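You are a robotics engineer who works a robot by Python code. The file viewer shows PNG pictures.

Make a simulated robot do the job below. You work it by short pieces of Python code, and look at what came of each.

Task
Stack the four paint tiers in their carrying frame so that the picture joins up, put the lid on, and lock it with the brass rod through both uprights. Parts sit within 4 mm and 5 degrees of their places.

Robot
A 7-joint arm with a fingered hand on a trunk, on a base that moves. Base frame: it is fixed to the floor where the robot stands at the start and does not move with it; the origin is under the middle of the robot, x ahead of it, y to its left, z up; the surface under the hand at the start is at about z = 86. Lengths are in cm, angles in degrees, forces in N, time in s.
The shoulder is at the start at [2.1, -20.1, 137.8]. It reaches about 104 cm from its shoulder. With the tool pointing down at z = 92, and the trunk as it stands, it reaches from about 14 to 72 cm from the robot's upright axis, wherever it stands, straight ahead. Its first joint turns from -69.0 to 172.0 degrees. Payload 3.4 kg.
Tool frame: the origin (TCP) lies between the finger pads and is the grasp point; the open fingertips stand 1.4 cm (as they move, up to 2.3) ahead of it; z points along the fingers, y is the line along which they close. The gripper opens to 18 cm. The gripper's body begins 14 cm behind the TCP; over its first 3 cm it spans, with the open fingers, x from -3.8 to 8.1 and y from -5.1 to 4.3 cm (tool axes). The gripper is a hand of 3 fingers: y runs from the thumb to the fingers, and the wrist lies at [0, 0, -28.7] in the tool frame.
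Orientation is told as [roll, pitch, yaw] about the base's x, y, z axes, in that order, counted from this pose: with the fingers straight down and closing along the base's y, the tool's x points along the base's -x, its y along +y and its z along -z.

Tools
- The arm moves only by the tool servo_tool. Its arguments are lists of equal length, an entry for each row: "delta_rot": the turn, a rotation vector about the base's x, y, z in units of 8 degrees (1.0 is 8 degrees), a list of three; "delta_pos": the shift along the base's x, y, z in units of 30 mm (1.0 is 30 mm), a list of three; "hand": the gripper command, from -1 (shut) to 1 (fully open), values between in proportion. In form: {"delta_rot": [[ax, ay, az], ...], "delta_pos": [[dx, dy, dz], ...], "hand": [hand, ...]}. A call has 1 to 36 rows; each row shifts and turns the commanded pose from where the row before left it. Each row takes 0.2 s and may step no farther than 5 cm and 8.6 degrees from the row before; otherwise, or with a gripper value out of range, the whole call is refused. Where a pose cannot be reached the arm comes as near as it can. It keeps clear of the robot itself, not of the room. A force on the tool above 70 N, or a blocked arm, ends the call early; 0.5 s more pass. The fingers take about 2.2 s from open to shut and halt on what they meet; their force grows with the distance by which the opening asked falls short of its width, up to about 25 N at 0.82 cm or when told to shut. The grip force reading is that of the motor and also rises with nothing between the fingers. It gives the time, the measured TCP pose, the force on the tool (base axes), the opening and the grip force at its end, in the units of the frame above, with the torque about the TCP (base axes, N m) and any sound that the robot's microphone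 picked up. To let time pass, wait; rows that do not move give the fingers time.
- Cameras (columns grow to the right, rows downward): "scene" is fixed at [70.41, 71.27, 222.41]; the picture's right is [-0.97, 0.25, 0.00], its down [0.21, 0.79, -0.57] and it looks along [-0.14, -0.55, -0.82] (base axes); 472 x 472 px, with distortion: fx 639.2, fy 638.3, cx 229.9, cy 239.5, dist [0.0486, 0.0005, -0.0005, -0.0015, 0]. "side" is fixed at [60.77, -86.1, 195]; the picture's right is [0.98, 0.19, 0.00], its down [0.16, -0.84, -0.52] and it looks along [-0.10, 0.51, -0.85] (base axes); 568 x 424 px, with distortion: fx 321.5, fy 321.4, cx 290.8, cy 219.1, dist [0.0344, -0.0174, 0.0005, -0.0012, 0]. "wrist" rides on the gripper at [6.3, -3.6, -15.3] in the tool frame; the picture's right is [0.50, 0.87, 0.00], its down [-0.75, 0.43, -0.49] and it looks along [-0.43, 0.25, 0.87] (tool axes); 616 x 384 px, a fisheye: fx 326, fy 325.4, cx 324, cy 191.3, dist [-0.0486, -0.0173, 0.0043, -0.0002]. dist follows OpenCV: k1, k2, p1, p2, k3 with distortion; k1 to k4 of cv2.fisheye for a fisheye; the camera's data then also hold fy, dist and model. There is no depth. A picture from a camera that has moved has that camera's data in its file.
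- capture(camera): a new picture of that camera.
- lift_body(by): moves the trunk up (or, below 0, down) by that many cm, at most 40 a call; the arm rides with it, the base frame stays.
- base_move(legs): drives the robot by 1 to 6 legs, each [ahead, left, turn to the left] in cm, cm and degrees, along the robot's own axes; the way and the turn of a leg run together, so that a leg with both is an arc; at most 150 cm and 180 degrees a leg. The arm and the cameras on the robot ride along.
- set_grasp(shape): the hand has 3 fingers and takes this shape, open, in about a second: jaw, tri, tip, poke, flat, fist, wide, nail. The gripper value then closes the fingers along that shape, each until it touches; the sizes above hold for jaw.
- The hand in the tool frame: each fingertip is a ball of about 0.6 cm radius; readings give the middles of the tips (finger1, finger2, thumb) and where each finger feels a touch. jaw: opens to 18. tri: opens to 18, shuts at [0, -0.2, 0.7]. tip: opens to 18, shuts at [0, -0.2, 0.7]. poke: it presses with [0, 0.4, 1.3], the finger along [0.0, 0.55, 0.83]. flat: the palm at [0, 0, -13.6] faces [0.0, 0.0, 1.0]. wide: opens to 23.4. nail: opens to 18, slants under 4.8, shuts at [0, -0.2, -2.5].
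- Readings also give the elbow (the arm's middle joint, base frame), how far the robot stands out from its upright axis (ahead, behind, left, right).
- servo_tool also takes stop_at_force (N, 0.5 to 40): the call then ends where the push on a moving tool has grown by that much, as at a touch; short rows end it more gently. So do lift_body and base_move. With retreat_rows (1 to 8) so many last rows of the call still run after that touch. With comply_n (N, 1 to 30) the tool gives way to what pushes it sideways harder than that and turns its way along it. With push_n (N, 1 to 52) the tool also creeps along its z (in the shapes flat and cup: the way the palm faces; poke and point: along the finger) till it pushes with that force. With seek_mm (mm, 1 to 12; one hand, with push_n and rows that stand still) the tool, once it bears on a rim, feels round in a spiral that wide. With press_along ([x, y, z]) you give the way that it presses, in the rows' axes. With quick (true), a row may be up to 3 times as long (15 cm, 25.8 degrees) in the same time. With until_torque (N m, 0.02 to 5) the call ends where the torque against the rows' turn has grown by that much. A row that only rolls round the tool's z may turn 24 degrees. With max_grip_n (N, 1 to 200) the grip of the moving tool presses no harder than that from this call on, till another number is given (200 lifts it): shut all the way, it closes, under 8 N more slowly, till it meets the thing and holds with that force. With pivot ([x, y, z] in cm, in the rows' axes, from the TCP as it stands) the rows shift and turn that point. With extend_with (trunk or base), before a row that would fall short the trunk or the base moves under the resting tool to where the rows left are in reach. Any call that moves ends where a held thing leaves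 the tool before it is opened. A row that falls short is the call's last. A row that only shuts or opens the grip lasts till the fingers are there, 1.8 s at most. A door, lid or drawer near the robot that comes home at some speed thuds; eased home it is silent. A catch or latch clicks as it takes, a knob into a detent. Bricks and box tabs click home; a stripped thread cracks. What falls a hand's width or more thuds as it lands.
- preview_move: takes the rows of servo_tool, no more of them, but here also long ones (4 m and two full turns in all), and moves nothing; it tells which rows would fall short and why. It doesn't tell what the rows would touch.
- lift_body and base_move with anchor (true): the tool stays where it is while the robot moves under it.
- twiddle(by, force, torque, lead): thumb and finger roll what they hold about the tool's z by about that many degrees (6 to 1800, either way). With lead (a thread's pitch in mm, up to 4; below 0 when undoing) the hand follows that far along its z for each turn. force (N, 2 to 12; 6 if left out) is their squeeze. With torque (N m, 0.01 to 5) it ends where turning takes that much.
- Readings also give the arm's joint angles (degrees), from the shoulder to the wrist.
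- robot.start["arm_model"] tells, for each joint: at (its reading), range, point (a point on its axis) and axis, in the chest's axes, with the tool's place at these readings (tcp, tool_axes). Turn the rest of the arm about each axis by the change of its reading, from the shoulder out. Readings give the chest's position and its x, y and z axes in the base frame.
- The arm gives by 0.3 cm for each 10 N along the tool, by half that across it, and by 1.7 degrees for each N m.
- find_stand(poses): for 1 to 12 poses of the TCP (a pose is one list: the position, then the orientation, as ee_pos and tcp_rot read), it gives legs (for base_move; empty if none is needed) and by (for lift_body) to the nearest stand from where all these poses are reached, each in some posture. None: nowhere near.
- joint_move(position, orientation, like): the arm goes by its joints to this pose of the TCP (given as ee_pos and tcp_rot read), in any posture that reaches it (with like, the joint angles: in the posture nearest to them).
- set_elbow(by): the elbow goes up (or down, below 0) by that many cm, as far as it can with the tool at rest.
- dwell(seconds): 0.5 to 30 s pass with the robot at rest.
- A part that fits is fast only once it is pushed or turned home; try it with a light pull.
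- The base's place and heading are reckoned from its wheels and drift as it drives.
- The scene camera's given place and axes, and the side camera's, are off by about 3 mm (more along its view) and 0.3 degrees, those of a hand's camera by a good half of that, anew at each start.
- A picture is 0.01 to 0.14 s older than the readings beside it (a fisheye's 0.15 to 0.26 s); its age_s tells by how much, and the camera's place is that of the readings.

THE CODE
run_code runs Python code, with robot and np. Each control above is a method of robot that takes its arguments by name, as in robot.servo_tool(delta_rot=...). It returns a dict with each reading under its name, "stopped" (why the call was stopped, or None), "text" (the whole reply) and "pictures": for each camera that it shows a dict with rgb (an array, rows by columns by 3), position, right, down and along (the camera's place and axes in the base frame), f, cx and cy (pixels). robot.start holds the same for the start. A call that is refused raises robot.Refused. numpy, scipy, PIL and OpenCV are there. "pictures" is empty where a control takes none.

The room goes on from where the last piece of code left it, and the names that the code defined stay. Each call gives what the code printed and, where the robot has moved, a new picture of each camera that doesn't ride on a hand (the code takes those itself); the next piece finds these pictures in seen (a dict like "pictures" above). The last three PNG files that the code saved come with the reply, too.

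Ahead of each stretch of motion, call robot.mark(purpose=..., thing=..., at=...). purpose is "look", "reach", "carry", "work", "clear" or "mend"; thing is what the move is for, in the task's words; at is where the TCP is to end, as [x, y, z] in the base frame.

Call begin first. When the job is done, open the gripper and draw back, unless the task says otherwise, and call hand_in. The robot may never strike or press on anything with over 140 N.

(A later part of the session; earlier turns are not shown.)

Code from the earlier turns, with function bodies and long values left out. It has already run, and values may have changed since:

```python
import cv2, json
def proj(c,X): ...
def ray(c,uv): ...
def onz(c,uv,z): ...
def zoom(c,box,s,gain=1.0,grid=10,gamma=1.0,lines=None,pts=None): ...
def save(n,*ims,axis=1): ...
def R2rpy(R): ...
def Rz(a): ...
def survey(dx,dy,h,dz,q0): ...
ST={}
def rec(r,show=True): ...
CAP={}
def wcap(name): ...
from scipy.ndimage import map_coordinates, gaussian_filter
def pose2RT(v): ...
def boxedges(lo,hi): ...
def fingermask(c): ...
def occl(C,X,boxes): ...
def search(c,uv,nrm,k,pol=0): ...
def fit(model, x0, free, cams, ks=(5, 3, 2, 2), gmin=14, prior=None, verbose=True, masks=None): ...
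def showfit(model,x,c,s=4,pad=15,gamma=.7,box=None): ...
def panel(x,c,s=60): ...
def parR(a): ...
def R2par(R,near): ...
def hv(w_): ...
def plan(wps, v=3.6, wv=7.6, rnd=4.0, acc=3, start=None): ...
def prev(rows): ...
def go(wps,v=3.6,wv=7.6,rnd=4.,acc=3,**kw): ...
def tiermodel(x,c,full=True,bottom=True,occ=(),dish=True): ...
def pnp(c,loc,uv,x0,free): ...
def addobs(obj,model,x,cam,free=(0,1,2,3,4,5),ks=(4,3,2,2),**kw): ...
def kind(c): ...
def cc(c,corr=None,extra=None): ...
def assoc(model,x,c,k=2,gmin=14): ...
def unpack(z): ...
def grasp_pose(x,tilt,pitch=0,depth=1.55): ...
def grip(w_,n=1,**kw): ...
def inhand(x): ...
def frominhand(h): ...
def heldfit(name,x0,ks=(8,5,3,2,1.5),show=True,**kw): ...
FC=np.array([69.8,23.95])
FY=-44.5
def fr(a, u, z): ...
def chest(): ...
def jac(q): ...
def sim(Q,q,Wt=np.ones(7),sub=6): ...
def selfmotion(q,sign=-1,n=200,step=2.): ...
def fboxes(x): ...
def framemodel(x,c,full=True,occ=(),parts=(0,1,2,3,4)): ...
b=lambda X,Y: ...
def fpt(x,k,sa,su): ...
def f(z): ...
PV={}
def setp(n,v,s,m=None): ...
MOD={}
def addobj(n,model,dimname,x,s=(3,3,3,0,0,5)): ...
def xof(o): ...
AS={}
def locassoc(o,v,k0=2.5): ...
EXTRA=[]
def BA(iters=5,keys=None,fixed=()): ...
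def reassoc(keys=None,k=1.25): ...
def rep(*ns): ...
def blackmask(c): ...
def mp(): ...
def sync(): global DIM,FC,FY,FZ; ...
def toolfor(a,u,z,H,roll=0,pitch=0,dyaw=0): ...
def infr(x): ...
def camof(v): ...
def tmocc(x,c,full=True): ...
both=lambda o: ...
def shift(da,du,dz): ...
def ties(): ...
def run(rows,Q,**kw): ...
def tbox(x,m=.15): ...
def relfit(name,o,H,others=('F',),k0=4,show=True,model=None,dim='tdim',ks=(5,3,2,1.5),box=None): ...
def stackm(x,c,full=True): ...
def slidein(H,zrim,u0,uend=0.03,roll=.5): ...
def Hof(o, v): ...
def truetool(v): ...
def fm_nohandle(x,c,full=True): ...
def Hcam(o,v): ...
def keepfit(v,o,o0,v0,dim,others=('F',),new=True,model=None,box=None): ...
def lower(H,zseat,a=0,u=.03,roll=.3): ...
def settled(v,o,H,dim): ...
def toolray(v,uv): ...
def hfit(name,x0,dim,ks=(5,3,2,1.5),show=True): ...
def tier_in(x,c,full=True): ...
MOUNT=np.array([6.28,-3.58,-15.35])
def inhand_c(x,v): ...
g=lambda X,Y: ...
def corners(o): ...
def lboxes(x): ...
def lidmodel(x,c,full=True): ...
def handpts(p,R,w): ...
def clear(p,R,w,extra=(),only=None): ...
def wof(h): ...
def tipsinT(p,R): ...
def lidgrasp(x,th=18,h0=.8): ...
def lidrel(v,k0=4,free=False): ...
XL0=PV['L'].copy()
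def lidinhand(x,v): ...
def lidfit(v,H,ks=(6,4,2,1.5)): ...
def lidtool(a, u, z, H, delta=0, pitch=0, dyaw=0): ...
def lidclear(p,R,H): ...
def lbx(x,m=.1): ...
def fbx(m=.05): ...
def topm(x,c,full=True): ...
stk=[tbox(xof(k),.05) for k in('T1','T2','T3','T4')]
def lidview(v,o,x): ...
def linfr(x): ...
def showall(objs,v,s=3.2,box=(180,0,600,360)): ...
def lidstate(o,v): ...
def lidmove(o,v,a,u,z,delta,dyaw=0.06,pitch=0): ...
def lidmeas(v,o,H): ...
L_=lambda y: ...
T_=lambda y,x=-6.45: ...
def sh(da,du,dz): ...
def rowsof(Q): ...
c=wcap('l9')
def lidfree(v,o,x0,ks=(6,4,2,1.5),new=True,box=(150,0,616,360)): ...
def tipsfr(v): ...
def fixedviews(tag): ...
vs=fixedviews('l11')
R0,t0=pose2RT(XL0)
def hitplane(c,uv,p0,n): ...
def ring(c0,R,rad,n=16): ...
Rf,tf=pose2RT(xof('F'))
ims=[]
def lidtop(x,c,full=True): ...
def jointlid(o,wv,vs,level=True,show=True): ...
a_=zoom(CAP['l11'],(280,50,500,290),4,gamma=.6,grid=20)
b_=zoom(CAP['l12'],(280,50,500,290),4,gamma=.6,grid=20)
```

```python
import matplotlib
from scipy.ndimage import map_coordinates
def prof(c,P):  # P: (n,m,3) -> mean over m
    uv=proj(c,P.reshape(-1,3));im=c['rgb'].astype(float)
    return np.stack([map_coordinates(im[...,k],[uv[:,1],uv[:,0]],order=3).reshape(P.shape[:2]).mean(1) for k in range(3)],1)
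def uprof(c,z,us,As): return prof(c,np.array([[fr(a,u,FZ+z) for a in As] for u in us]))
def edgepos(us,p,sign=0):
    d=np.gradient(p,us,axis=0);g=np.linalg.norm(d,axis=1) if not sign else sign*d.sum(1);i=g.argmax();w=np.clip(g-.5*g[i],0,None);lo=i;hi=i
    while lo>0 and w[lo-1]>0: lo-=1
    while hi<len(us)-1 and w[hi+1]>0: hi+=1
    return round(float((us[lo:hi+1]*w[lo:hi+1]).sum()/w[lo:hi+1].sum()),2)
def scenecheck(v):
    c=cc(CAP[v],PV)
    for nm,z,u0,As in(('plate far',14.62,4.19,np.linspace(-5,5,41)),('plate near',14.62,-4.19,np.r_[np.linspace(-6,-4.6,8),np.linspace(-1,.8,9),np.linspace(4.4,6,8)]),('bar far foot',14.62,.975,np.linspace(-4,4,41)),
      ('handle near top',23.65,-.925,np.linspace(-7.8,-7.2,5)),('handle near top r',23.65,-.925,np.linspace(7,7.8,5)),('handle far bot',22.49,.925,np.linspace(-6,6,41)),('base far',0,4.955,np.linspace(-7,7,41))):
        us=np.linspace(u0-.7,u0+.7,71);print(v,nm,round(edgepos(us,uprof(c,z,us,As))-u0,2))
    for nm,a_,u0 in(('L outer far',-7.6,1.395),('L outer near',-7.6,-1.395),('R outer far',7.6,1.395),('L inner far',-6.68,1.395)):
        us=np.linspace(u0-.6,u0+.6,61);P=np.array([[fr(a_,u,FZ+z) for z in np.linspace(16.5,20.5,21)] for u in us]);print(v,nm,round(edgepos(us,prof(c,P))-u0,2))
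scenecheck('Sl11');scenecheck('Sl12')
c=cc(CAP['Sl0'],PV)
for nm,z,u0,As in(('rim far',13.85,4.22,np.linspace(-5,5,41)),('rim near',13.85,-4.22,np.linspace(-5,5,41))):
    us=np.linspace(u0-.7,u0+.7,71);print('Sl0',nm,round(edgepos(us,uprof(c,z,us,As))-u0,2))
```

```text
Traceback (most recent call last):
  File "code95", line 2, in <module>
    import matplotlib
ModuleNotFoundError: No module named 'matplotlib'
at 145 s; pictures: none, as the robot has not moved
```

```python
from scipy.ndimage import map_coordinates
def prof(c,P):  # P: (n,m,3) -> mean over m
    uv=proj(c,P.reshape(-1,3));im=c['rgb'].astype(float)
    return np.stack([map_coordinates(im[...,k],[uv[:,1],uv[:,0]],order=3).reshape(P.shape[:2]).mean(1) for k in range(3)],1)
def uprof(c,z,us,As): return prof(c,np.array([[fr(a,u,FZ+z) for a in As] for u in us]))
def edgepos(us,p,sign=0):
    d=np.gradient(p,us,axis=0);g=np.linalg.norm(d,axis=1) if not sign else sign*d.sum(1);i=g.argmax();w=np.clip(g-.5*g[i],0,None);lo=i;hi=i
    while lo>0 and w[lo-1]>0: lo-=1
    while hi<len(us)-1 and w[hi+1]>0: hi+=1
    return round(float((us[lo:hi+1]*w[lo:hi+1]).sum()/w[lo:hi+1].sum()),2)
def scenecheck(v):
    c=cc(CAP[v],PV);o=[]
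    for nm,z,u0,As in(('plate far',14.62,4.19,np.linspace(-5,5,41)),('plate near',14.62,-4.19,np.r_[np.linspace(-6,-4.6,8),np.linspace(-1,.8,9),np.linspace(4.4,6,8)]),('bar far foot',14.62,.975,np.linspace(-4,4,41)),
      ('handle near top r',23.65,-.925,np.linspace(6,7.8,9)),('handle far bot',22.49,.925,np.linspace(-6,6,41)),('base far',0,4.955,np.linspace(-7,7,41))):
        us=np.linspace(u0-.7,u0+.7,71);o.append((nm,round(edgepos(us,uprof(c,z,us,As))-u0,2)))
    for nm,a_,u0 in(('L outer far',-7.6,1.395),('L outer near',-7.6,-1.395),('R outer far',7.6,1.395),('L inner far',-6.68,1.395)):
        us=np.linspace(u0-.6,u0+.6,61);P=np.array([[fr(a_,u,FZ+z) for z in np.linspace(16.5,20.5,21)] for u in us]);o.append((nm,round(edgepos(us,prof(c,P))-u0,2)))
    print(v,o)
scenecheck('Sl11');scenecheck('Sl12')
c=cc(CAP['Sl0'],PV)
for nm,z,u0,As in(('rim far',13.85,4.22,np.linspace(-5,5,41)),('rim near',13.85,-4.22,np.linspace(-5,5,41))):
    us=np.linspace(u0-.7,u0+.7,71);print('Sl0',nm,round(edgepos(us,uprof(c,z,us,As))-u0,2))
def rect(c,z,s=50,A=(-10,10),U=(-7,7)):
    aa,uu=np.meshgrid(np.arange(*A,1/s),np.arange(U[1],U[0],-1/s));P=np.c_[FC+np.c_[aa.ravel(),uu.ravel()]@Rz(FY)[:2,:2].T,np.full(aa.size,FZ+z)]
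    uv=proj(c,P).reshape(*aa.shape,2).astype(np.float32);im=cv2.remap(c['rgb'],uv[...,0],uv[...,1],cv2.INTER_CUBIC);return (255*(im/255)**.6).astype(np.uint8)
c=cc(CAP['Sl12'],PV);ims=[]
for z,bx in((14.62,[(6.435,4.19),(5.985,.975)]),(23.6,[(8.27,.925)])):
    im=rect(c,z,45).copy()
    for ha,hu in bx: cv2.rectangle(im,(int((10-ha)*45),int((7-hu)*45)),(int((10+ha)*45),int((7+hu)*45)),(0,255,0),1)
    ims.append(im)
save('b.png',*ims)
```

```text
Sl11 [('plate far', -0.07), ('plate near', -0.12), ('bar far foot', -0.66), ('handle near top r', 0.01), ('handle far bot', 0.17), ('base far', 0.3), ('L outer far', -0.07), ('L outer near', -0.03), ('R outer far', 0.01), ('L inner far', 0.04)]
Sl12 [('plate far', 0.03), ('plate near', -0.03), ('bar far foot', -0.6), ('handle near top r', 0.01), ('handle far bot', 0.17), ('base far', 0.29), ('L outer far', -0.07), ('L outer near', -0.02), ('R outer far', 0.02), ('L inner far', 0.01)]
Sl0 rim far -0.14
Sl0 rim near -0.2
at 145 s; pictures: b.png
```

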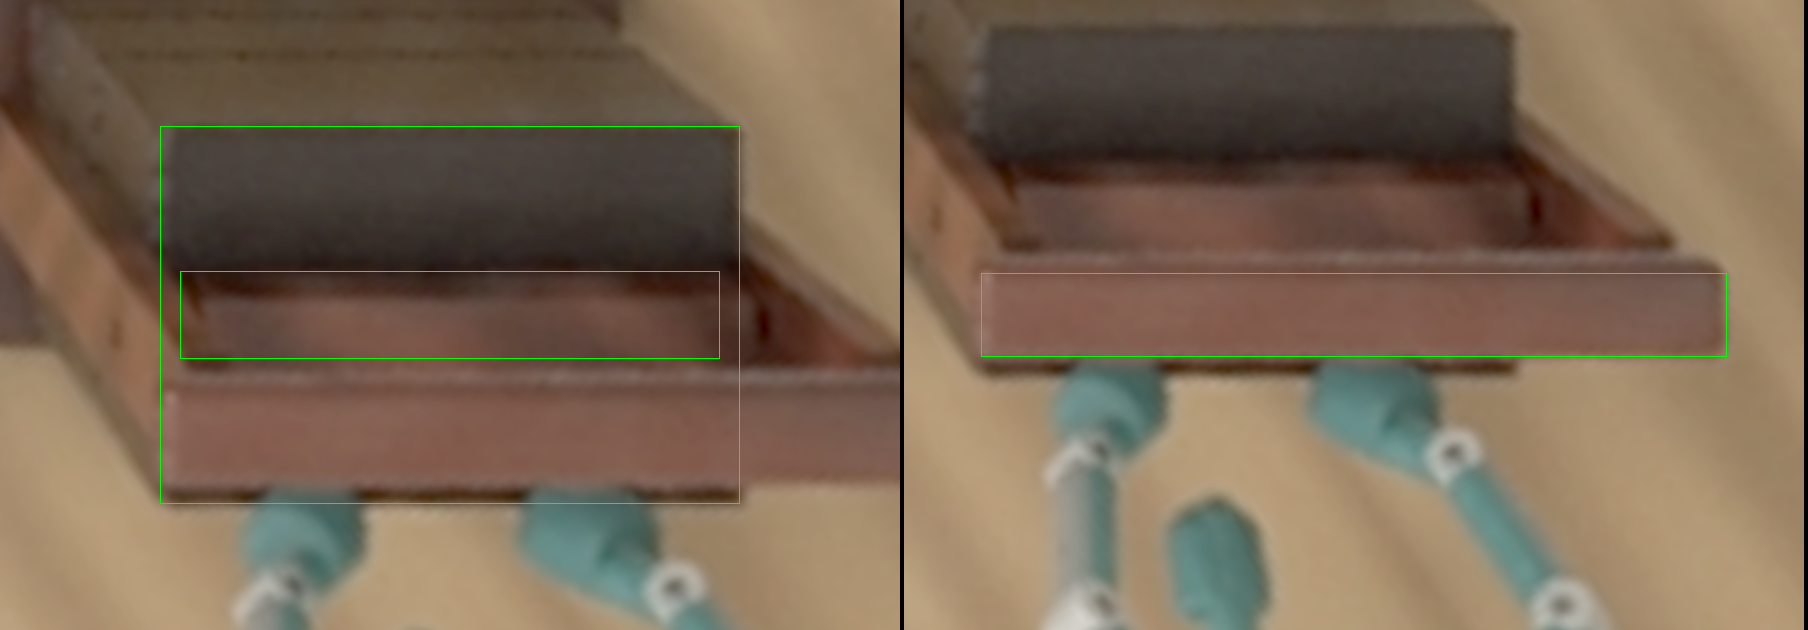

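```python
an=R2par(ST['R'],ST['yd']);e=shift(0,-8,2.5)
rows,Q=plan([(e,an+[-3,-8,0],None)],v=3.0,acc=3)
pre_=dict(delta_pos=[(sh(0,.07,0)/3).tolist(),[0,0,0]],delta_rot=[[0,0,0]]*2,hand=[ST['hand']]*2)
robot.servo_tool(**pre_);ST['cp']=ST['cp']+sh(0,.07,0)
robot.mark(purpose='clear',thing='lid',at=e.round(1).tolist())
run(rows,Q)
lidfree('l13','L13',np.r_[fr(.06,-.05,FZ+14.62),0,0,FY+180],ks=(3,2,1.5),box=(250,40,616,384))
vs3=fixedviews('l13');scenecheck('Sl13')
hov=np.array([39.3,-17,95.]);ah=(343.2,0,0)
rows,Q=plan([((50,2,103),(375,10,0),None),(hov+[1,2,3],ah,None),(hov,ah,None),(hov-[0,0,10.5],ah,None)],rnd=[8,3,1]);prev(rows);print(sim(Q,ST['q'])[[0,4,8,-6,-1]].round(0))
```

```text
t 148.1 stop None p [59.92, 14.24, 104.3] rpy [21.8, 0.0, -47.6] F [0.6, 0.1, -0.5] T [-0.01, -0.01, 0.02] w 4.04 g 0.0
  tips [[2.24, 1.46, 0.73], [-2.38, 1.24, 0.73], [0.03, -2.66, 0.66]] q [90.1, 15.9, -77.5, 92.2, -103.3, 83.9, -147.1] elbow [46.41, -27.7, 125.12]
   {"joints allow a turn about the tool's z of": [330.0, -20.0]}
  err [ 0.12  0.06 -0.02] [-0.1 -0.2  0.1] meas-cmd [-0.2   0.11 -0.05]
BA med 1.318 step 0.037
BA med 0.177 step 0.02
fit [ 69.85  23.99 101.59   1.56   1.09 134.46  12.87   8.37   0.7   11.97   1.95   2.08] n 49 med 0.19
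BA med 0.193 step 0.02
BA med 0.165 step 0.002
[49, 89] LID [ 0.03 -0.1  14.57  1.43  0.99 -1.1 ] [0.05 0.04 0.05 0.64 0.27 0.24] ex [ 0.18 -0.08  0.08  0.04 -0.2  -0.13]
tips in lid [[1.97, 12.47, 2.13], [-2.64, 12.84, 1.96], [-0.08, 16.36, 0.53]] hand rel [-92.03  23.2    1.04]
Sl13 [('plate far', 0.18), ('plate near', 0.1), ('bar far foot', -0.44), ('handle near top r', 0.01), ('handle far bot', 0.18), ('base far', 0.29), ('L outer far', -0.07), ('L outer near', -0.05), ('R outer far', 0.01), ('L inner far', 0.01)]
17 rows: every row is in reach
fingertips at the last pose, as now bent (base frame): [[41.3, -15.2, 83.8], [39.9, -19.6, 83.8], [36.7, -16.2, 83.8]]
[[  90.   16.  -78.   92. -103.   84. -147.]
 [  91.   21.  -78.  103. -101.   92. -127.]
 [  88.   35.  -78.  118.  -94.   99. -102.]
 [  81.   57.  -78.  130.  -93.   96.  -91.]
 [  70.   59.  -86.  127. -108.   85.  -94.]]
at 148 s; pictures: scene, side, b.png
```

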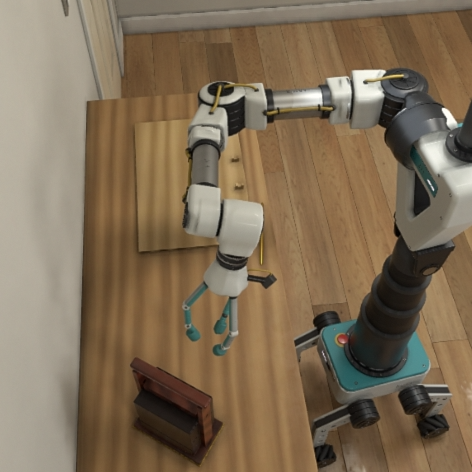

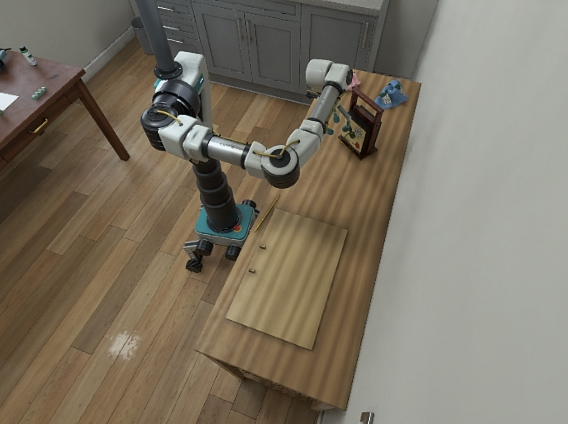

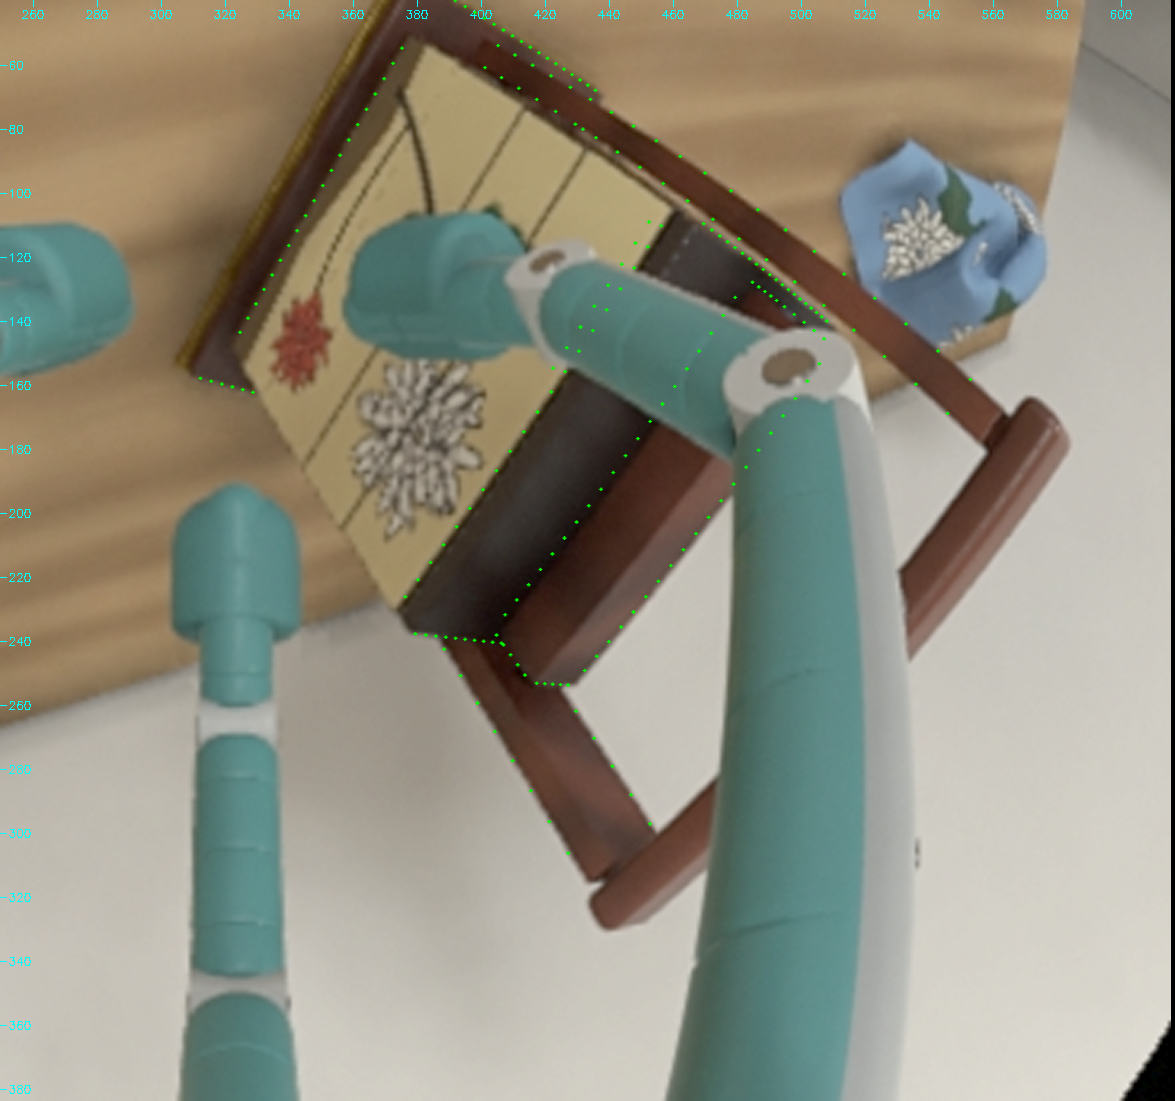

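```python
robot.mark(purpose='reach',thing='brass rod',at=[39.3,-16.8,85.5])
rec(robot.set_grasp(shape='nail'));ST['hand']=1.
hov=np.array([39.5,-16.6,91.]);ah=(403.2-60,0,0)
go([((49,1,102),(373,8,0),6),(hov+[.6,1.2,3],ah,2.4),(hov,ah,2.4)],rnd=[8,2.5])
c=wcap('p0');save('b.png',zoom(c,(0,0,616,384),2.7,gamma=.7,grid=20))
```

```text
t 149.0 stop None p [59.97, 14.26, 104.32] rpy [21.8, 0.0, -47.6] F [0.3, 0.6, 0.2] T [0.02, 0.01, 0.03] w 17.99 g 0.0
  tips [[8.24, 4.84, 0.78], [-8.23, 4.7, 0.78], [-0.03, -9.43, 0.76]] q [90.1, 15.8, -77.5, 92.0, -103.2, 83.9, -147.2] elbow [46.3, -27.47, 124.95]
t 152.6 stop None p [39.53, -16.42, 91.0] rpy [0.4, 0.1, -106.5] F [0.4, 0.4, 0.2] T [0.01, 0.02, 0.01] w 2.44 g 0.1
  tips [[1.6, 0.93, -2.53], [-1.6, 0.94, -2.46], [-0.07, -1.82, -2.5]] q [75.7, 57.3, -81.4, 129.5, -100.3, 91.7, -92.1] elbow [30.97, -50.71, 119.18]
   {"joints allow a turn about the tool's z of": [270.0, -80.0]}
  err [0.03 0.18 0.  ] [0.3 0.4 0.1] meas-cmd [-0.12  0.31 -0.03]
at 153 s; pictures: scene, side, b.png
```

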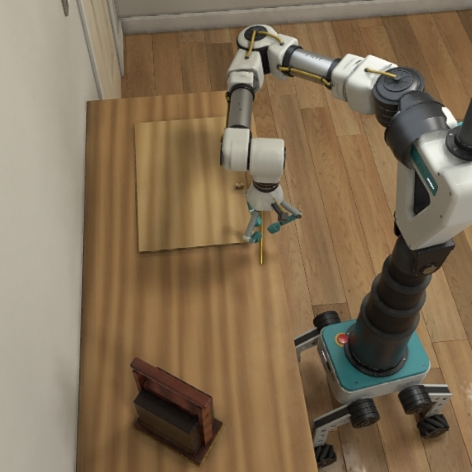

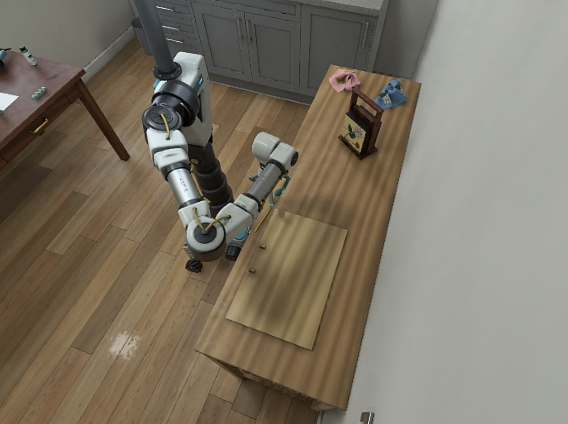

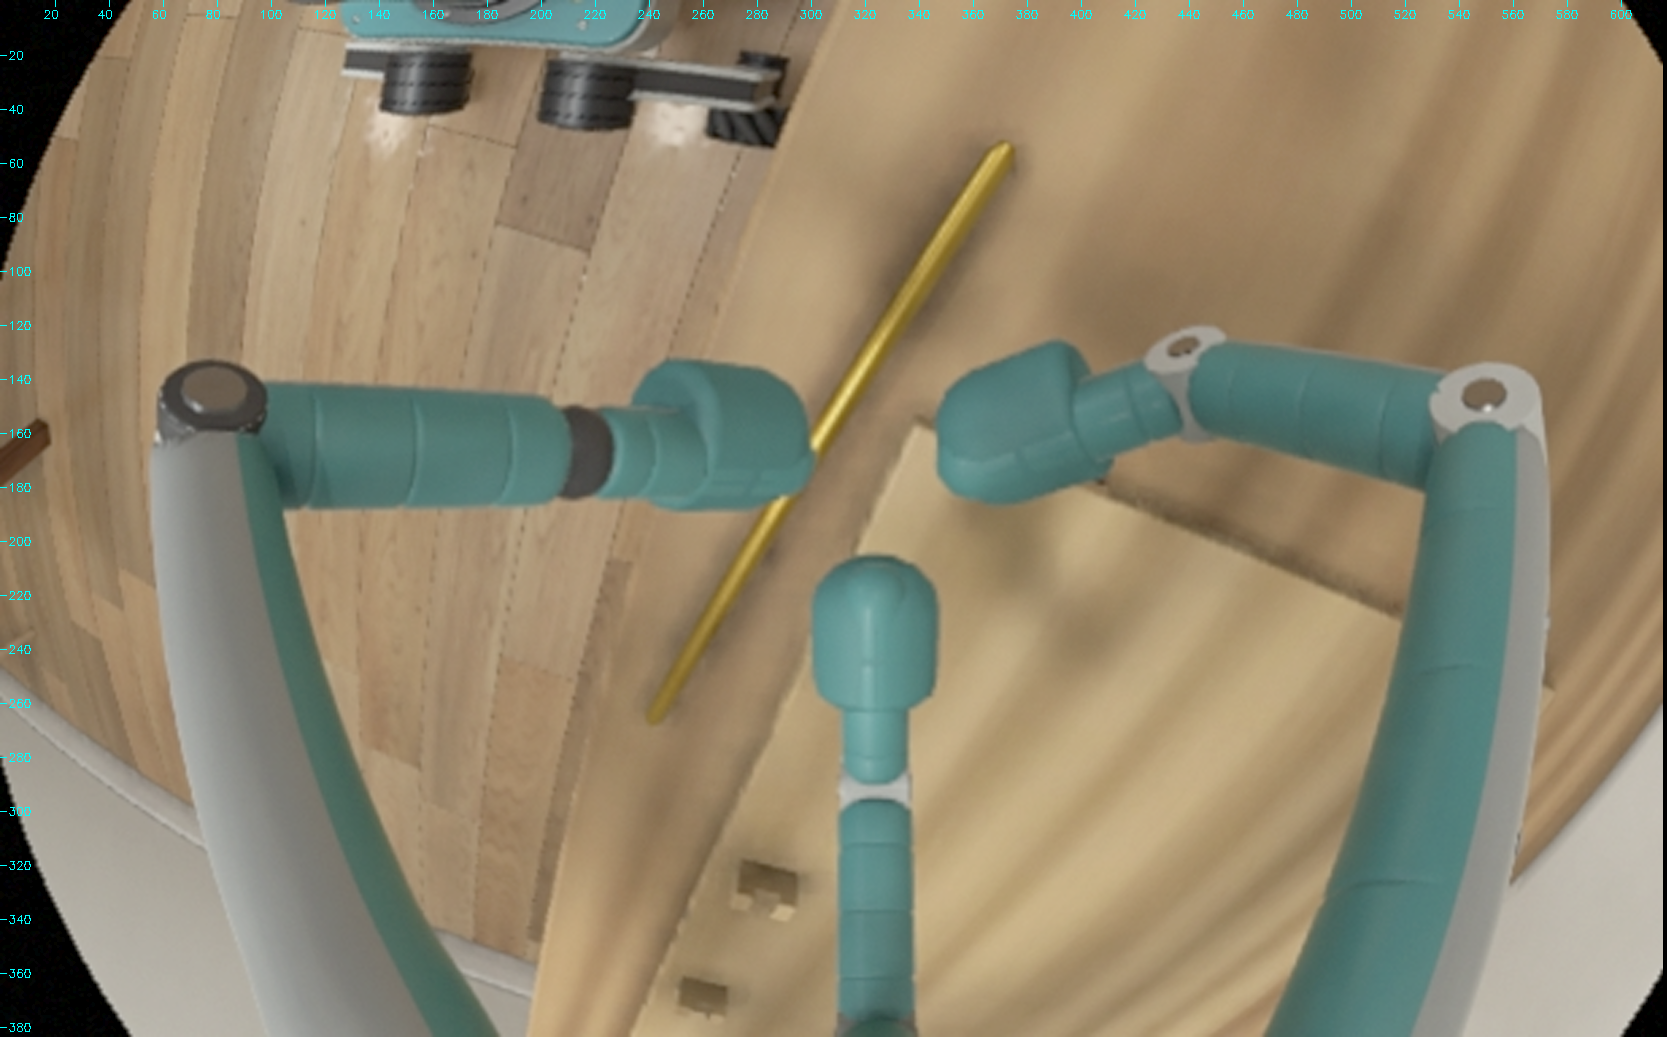

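```python
vsp=fixedviews('p0')
k=cc(CAP['p0'],PV);Rt=CAP['p0']['tR'];ptc=k['position']-Rt@MOUNT
def toolpt(uv,ang):
    d=ray(k,uv)[0]@Rt;n=np.array([-np.sin(np.radians(ang)),np.cos(np.radians(ang)),0]);s=-(MOUNT@n)/(d@n);p=MOUNT+s*d;return np.r_[np.hypot(p[0],p[1]),p[2]].round(2)
print('thumb PIP',toolpt((79,158),270),'DIP',toolpt((217,168),270),'tip',toolpt((283,165),270))
print('f1 PIP',toolpt((549,158),30),'DIP',toolpt((441,143),30),'tip',toolpt((366,163),30))
print(proj(k,ptc+CAP['p0']['tips']@Rt.T).round(0))
print('board corner',onz(k,(339,158),86.95),'edge',onz(k,(313,212),86.95),onz(k,(280,285),86.95),onz(k,(245,360),86.95),'side',onz(k,(420,190),86.95))
print('table edge',onz(k,(300,20),86.05),onz(k,(240,190),86.05),onz(k,(205,320),86.05))
print('rod ends',onz(k,(373.5,51.5),86.38),onz(k,(240,267.5),86.38))
save('b.png',zoom(k,(345,40,390,85),18,gamma=.8,grid=5),zoom(k,(225,235,270,280),18,gamma=.8,grid=5))
save('c.png',zoom(k,(220,110,460,290),6,gamma=.7,grid=10,pts=ptc+CAP['p0']['tips']@Rt.T))
```

```text
thumb PIP [ 8.71 -8.18] DIP [ 4.53 -4.84] tip [ 2.08 -2.03]
f1 PIP [ 8.22 -7.74] DIP [ 5.56 -3.53] tip [ 2.26 -2.01]
[[359. 172.]
 [323. 223.]
 [286. 173.]]
board corner [[ 40.81 -17.53  86.95]] edge [[ 40.09 -21.96  86.95]] [[ 38.95 -29.92  86.95]] [[ 36.74 -44.58  86.95]] side [[ 46.97 -18.51  86.95]]
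table edge [[36.42 -9.51 86.05]] [[ 34.63 -21.93  86.05]] [[ 31.88 -39.03  86.05]]
rod ends [[ 41.16 -10.37  86.38]] [[ 35.33 -29.35  86.38]]
at 153 s; pictures: b.png, c.png
```

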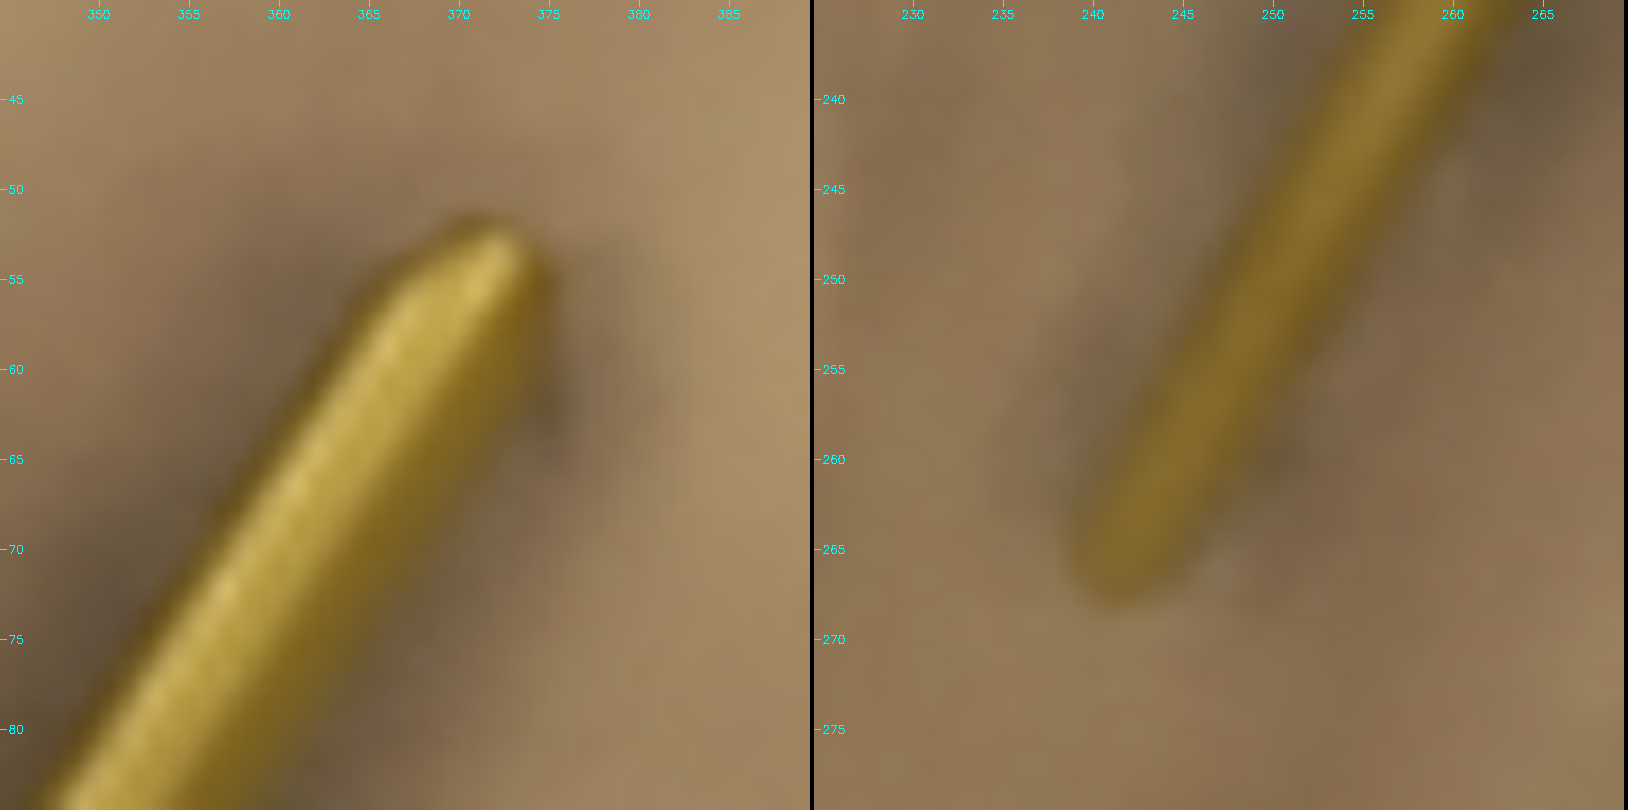

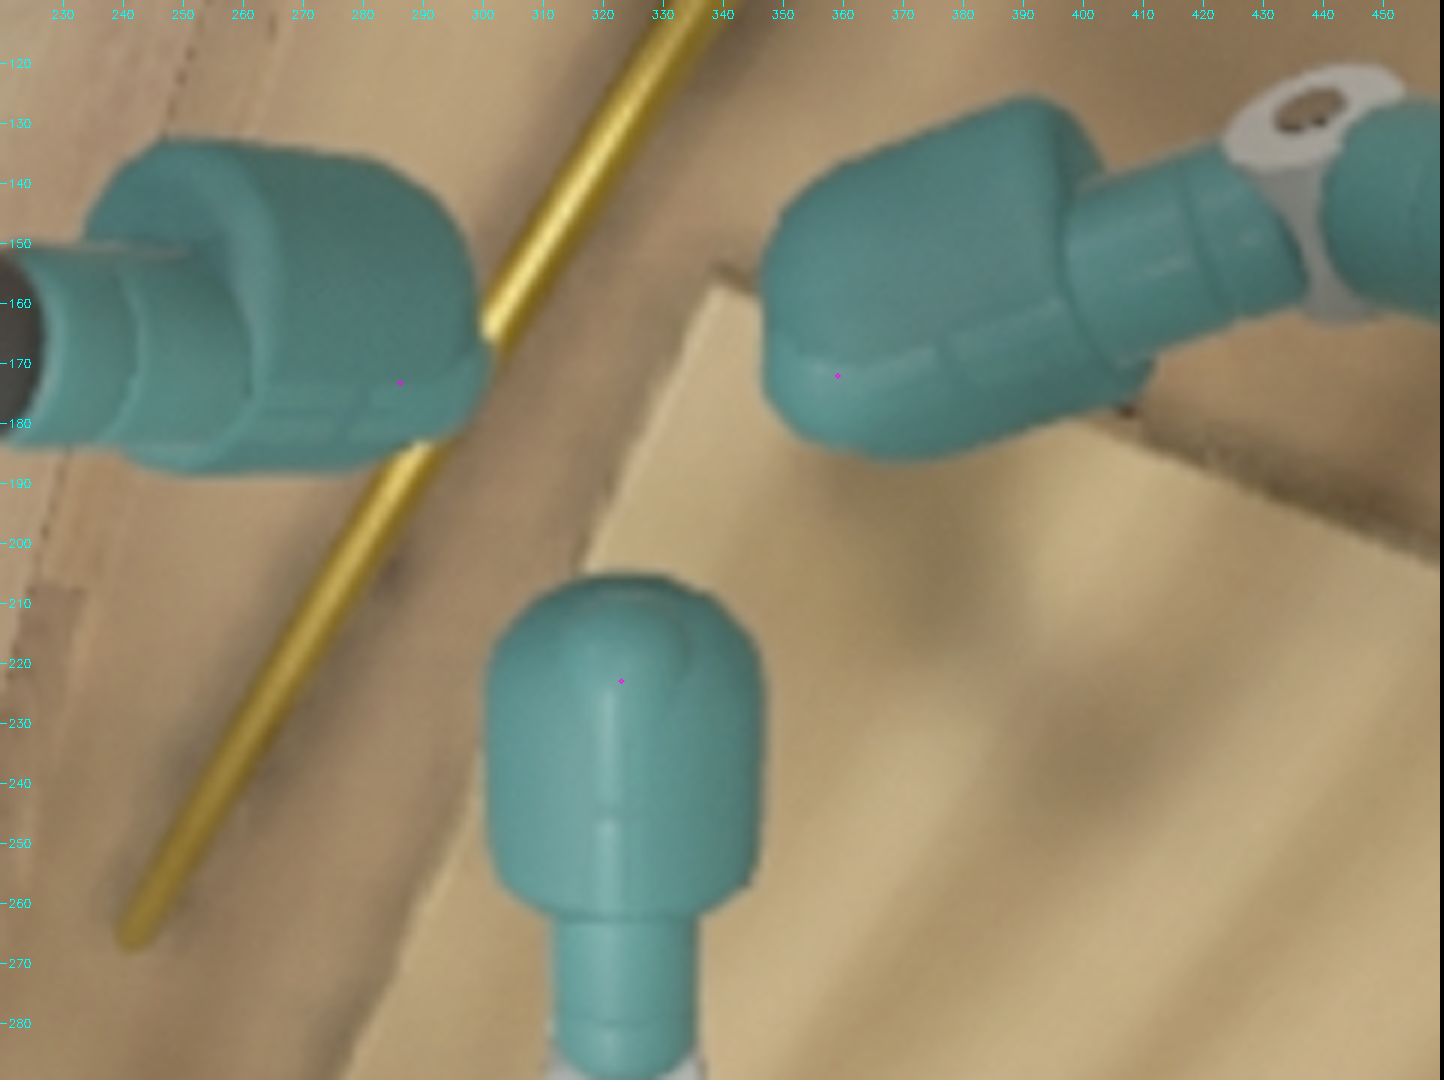

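```python
def yellowness(c):
    im=c['rgb'].astype(float);return (im[...,0]+im[...,1])/2/(im[...,2]+8)   # brass has little blue
def rodpts(c,A,B,n=40,half=9,lo=.04,hi=.96,mask=None,rad=.375):
    # centre-line points (pixels) of the rod near the guess A-B, by chroma centroid
    im=c['rgb'].astype(float);Y=((im[...,0]+im[...,1])/2-im[...,2])/(im.sum(2)/3+20)
    ss=np.linspace(lo,hi,n);P=A+ss[:,None]*(B-A);uv=proj(c,P);t2=proj(c,P+.01*(B-A))-uv;t2/=np.linalg.norm(t2,axis=1)[:,None];nr=np.c_[-t2[:,1],t2[:,0]]
    H,W=Y.shape;out=[];fm=fingermask(c) if mask is None else mask
    for s_,q,n_,t_,p in zip(ss,uv,nr,t2,P):
        wpx=rad/np.linalg.norm(p-c['position'])*c['f'];h=wpx+half*.45;o=np.linspace(-h,h,61);pp=q+o[:,None]*n_
        if pp.min()<2 or pp[:,0].max()>W-3 or pp[:,1].max()>H-3: continue
        ii=pp.round().astype(int)
        if fm[ii[:,1],ii[:,0]].any(): continue
        y=np.mean([map_coordinates(Y,[pp[:,1]+k*t_[1],pp[:,0]+k*t_[0]],order=1) for k in(-1,0,1)],0)
        i=y.argmax();l,r_=y[:5].mean(),y[-5:].mean();top=np.percentile(y[max(i-6,0):i+7],50)
        if top-max(l,r_)<.12: continue
        jl=np.where(y>(l+top)/2)[0][0];jr=np.where(y>(r_+top)/2)[0][-1]
        if jl==0 or jr==60: continue
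        ol=np.interp((l+top)/2,y[jl-1:jl+1],o[jl-1:jl+1]);orr=np.interp((r_+top)/2,y[jr:jr+2][::-1],o[jr:jr+2][::-1])
        out.append(np.r_[q+(ol+orr)/2*n_,n_,(orr-ol)/wpx*rad,s_])
    return np.array(out)
A=np.array([41.16,-10.37,86.425]);B=np.array([35.33,-29.35,86.425])
def rodtable(k,A,B):
    for i in range(2):
        D=rodpts(k,A,B);G=onz(k,D[:,:2],86.425);m=G.mean(0);e=np.linalg.svd(G-m)[2][0];e*=np.sign(e[1]);A=m+e*((A-m)@e);B=m+e*((B-m)@e)
    print('n',len(D),'dia',np.median(D[:,4]).round(3),'rms',np.std((G-m)@np.cross(e,[0,0,1])).round(3),A,B,'heading',np.degrees(np.arctan2(e[1],e[0])).round(2));return A,B
RA,RB=rodtable(k,A,B)
for v in ('Sl','Dl','Sl13','Dl13'):
    try: rodtable(cc(CAP[v],PV),A,B)
    except Exception as ex: print(v,ex)
e=(RA-RB)/np.linalg.norm(RA-RB);nl=np.array([e[1],-e[0],0]);hd=np.degrees(np.arctan2(e[1],e[0]))
off=ST['p']-ptc;print('off',off)
pt=RA-e*10.5+nl*.32;ar=(hd+270,0,0)
tg=np.r_[pt[:2]+off[:2]*.5,85.9]
go([(tg+[0,0,1.5],ar,1.75),(tg,ar,1.75)],v=2.2,rnd=1,acc=2)
c=wcap('p1');k=cc(c,PV);ptc=k['position']-ST['R']@MOUNT
RA1,RB1=rodtable(k,RA,RB)
def intool(P): return ((np.atleast_2d(P)-ptc)@ST['R']).round(2)
print('rod in tool',intool([RA1,RB1]),'ptc',ptc)
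save('b.png',zoom(k,(160,0,480,330),4,gamma=.7,grid=10,lines=[(RA1,RB1),(np.array([40.81,-17.53,86.95]),np.array([38.95,-29.92,86.95]))]))
```

```text
n 32 dia 0.626 rms 0.004 [ 41.17 -10.37  86.43] [ 35.35 -29.36  86.43] heading 72.95
n 40 dia 1.175 rms 0.017 [ 41.32 -10.42  86.43] [ 35.55 -29.42  86.43] heading 73.11
n 35 dia 1.317 rms 0.056 [ 41.21 -10.38  86.43] [ 35.59 -29.43  86.43] heading 73.58
n 19 dia 1.228 rms 0.05 [ 41.37 -10.44  86.42] [ 35.34 -29.35  86.42] heading 72.33
n 35 dia 1.328 rms 0.05 [ 41.23 -10.39  86.43] [ 35.54 -29.41  86.43] heading 73.33
off [0.03 0.18 0.21]
t 154.5 stop None p [38.31, -20.73, 85.86] rpy [-0.3, -0.2, -107.3] F [0.0, 0.0, 0.3] T [0.02, 0.03, -0.01] w 1.73 g 0.2
  tips [[1.36, 0.7, -2.42], [-1.45, 0.79, -2.51], [0.03, -1.48, -2.47]] q [69.8, 65.1, -84.0, 129.7, -105.9, 85.5, -97.9] elbow [26.27, -53.69, 118.76]
   {"joints allow a turn about the tool's z of": [270.0, -70.0]}
  err [-0.11 -0.31 -0.04] [-0.25 -0.3  -0.2 ] meas-cmd [-0.23 -0.01 -0.07]
n 26 dia 0.639 rms 0.004 [ 41.25 -10.4   86.42] [ 35.42 -29.38  86.42] heading 72.93
rod in tool [[10.89 -0.06 -0.64]
 [-8.97  0.02 -0.57]] ptc [ 38.06 -20.81  85.82]
at 154 s; pictures: scene, side, b.png
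```

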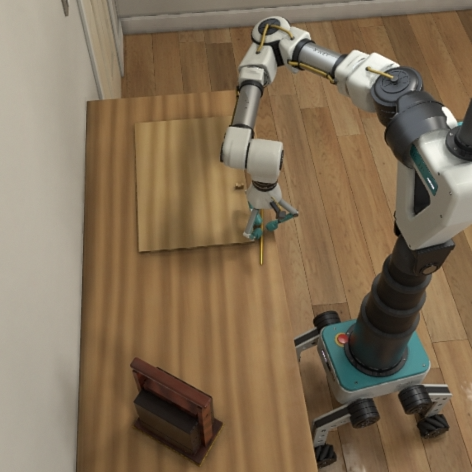

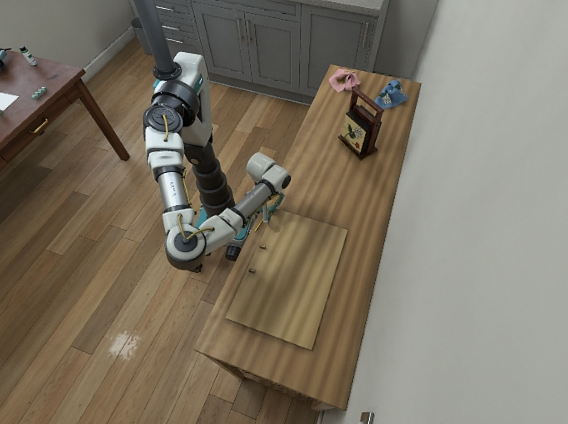

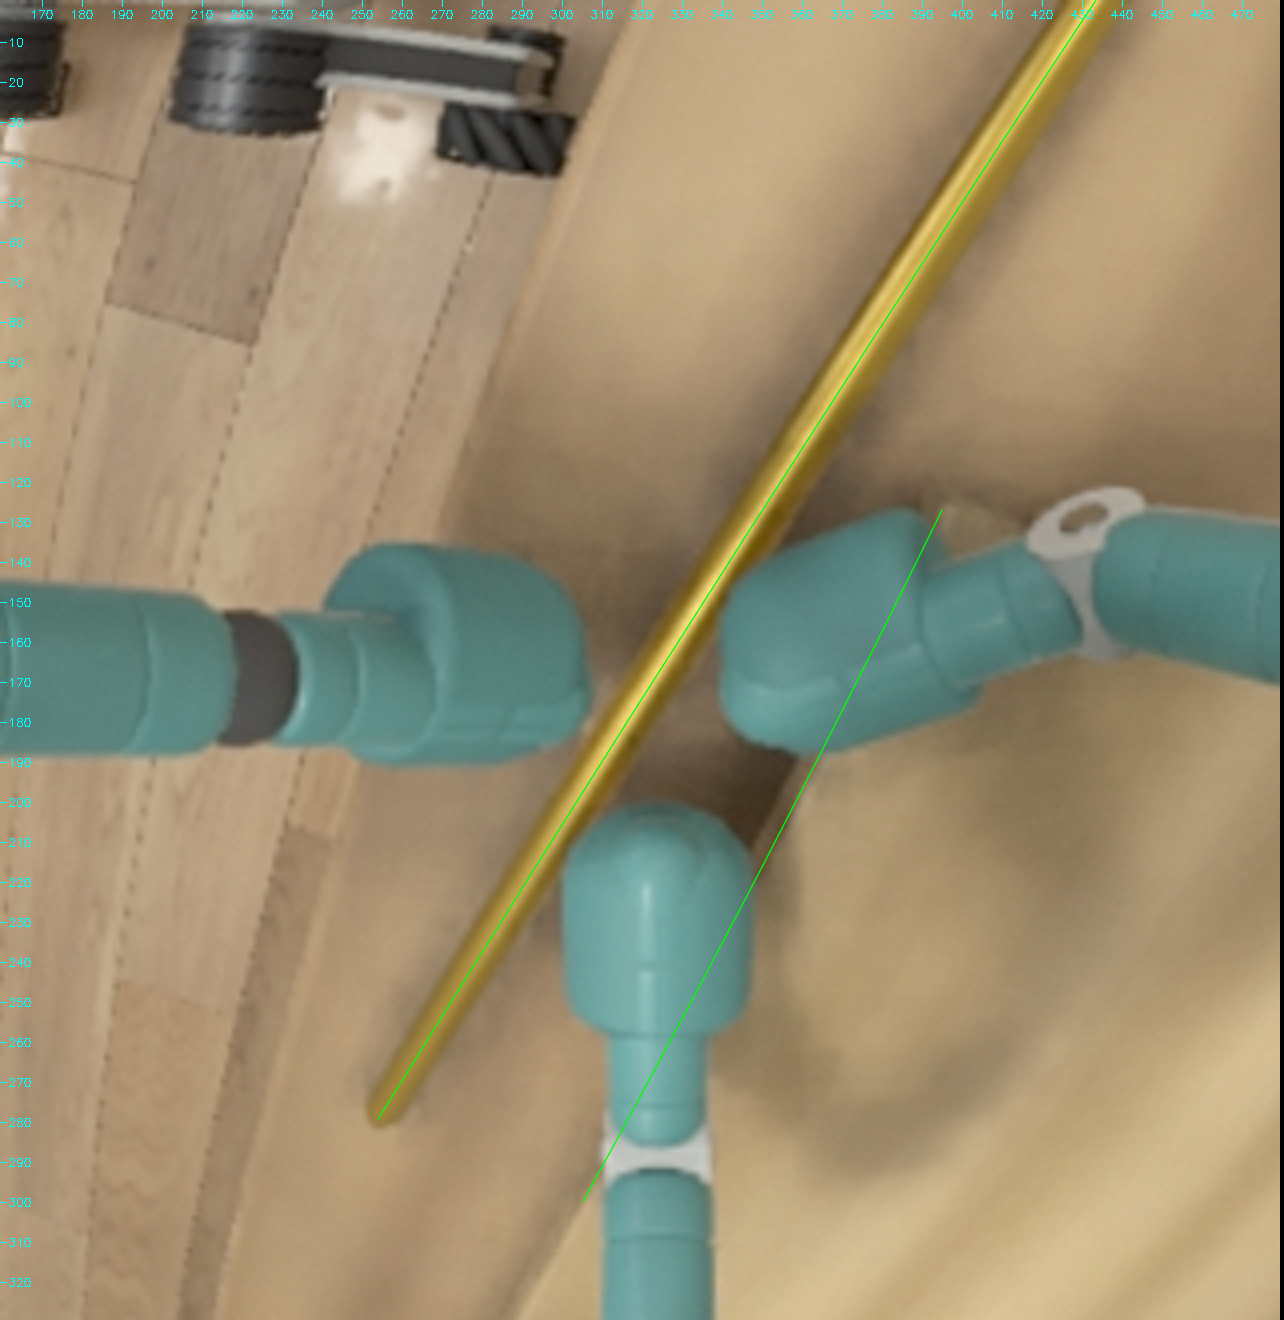

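```python
d1=nl*.28+e*.55
K=[d1*0,d1*.5+[0,0,-.2],d1+[0,0,-.45],d1+[0,0,-.7]]+[d1+[0,0,-z_] for z_ in np.arange(.9,1.95,.15)]
an=R2par(ST['R'],ST['yd'])
Q=np.array([np.r_[ST['p']+d_,an+np.array([hd+270-an[0],-an[1],-an[2]])*min(1,i/2),ST['hand']] for i,d_ in enumerate(K)])
r=run(rowsof(Q),Q,stop_at_force=3)
c=wcap('p2');k=cc(c,PV);ptc=k['position']-ST['R']@MOUNT
RA2,RB2=rodtable(k,RA1,RB1);print('rod in tool',intool([RA2,RB2]),'ptc',ptc)
save('b.png',zoom(k,(200,60,460,320),5,gamma=.7,grid=10,pts=ptc+c['tips']@ST['R'].T))
```

```text
t 156.5 stop stopped in row 8: the force on the tool changed by as much as was asked; the commanded pose now lies on the row's line, as far along as the tool got p [38.82, -20.29, 84.97] rpy [0.1, 0.1, -106.9] F [1.4, -0.9, 0.8] T [0.0, -0.04, -0.01] w 1.77 g 0.0
  tips [[1.32, 0.78, -2.52], [-1.45, 0.79, -2.51], [0.03, -1.48, -2.47]] q [69.0, 63.8, -84.4, 128.5, -107.5, 84.8, -98.0] elbow [26.85, -53.1, 118.1]
   {'touch': [[1.74, 1.37, -2.03], None, None], "joints allow a turn about the tool's z of": [270.0, -70.0], 'stopped in row 8': "the force on the tool changed by as much as was asked; the commanded pose now lies on the row's line, as far along as the tool got"}
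  err [ 0.08 -0.    0.91] [0.15 0.1  0.1 ] meas-cmd [0. 0. 0.]
n 29 dia 0.631 rms 0.002 [ 41.22 -10.39  86.43] [ 35.42 -29.38  86.43] heading 73.02
rod in tool [[10.2  -0.45 -1.63]
 [-9.66 -0.48 -1.66]] ptc [ 38.69 -20.27  84.78]
at 156 s; pictures: scene, side, b.png
```

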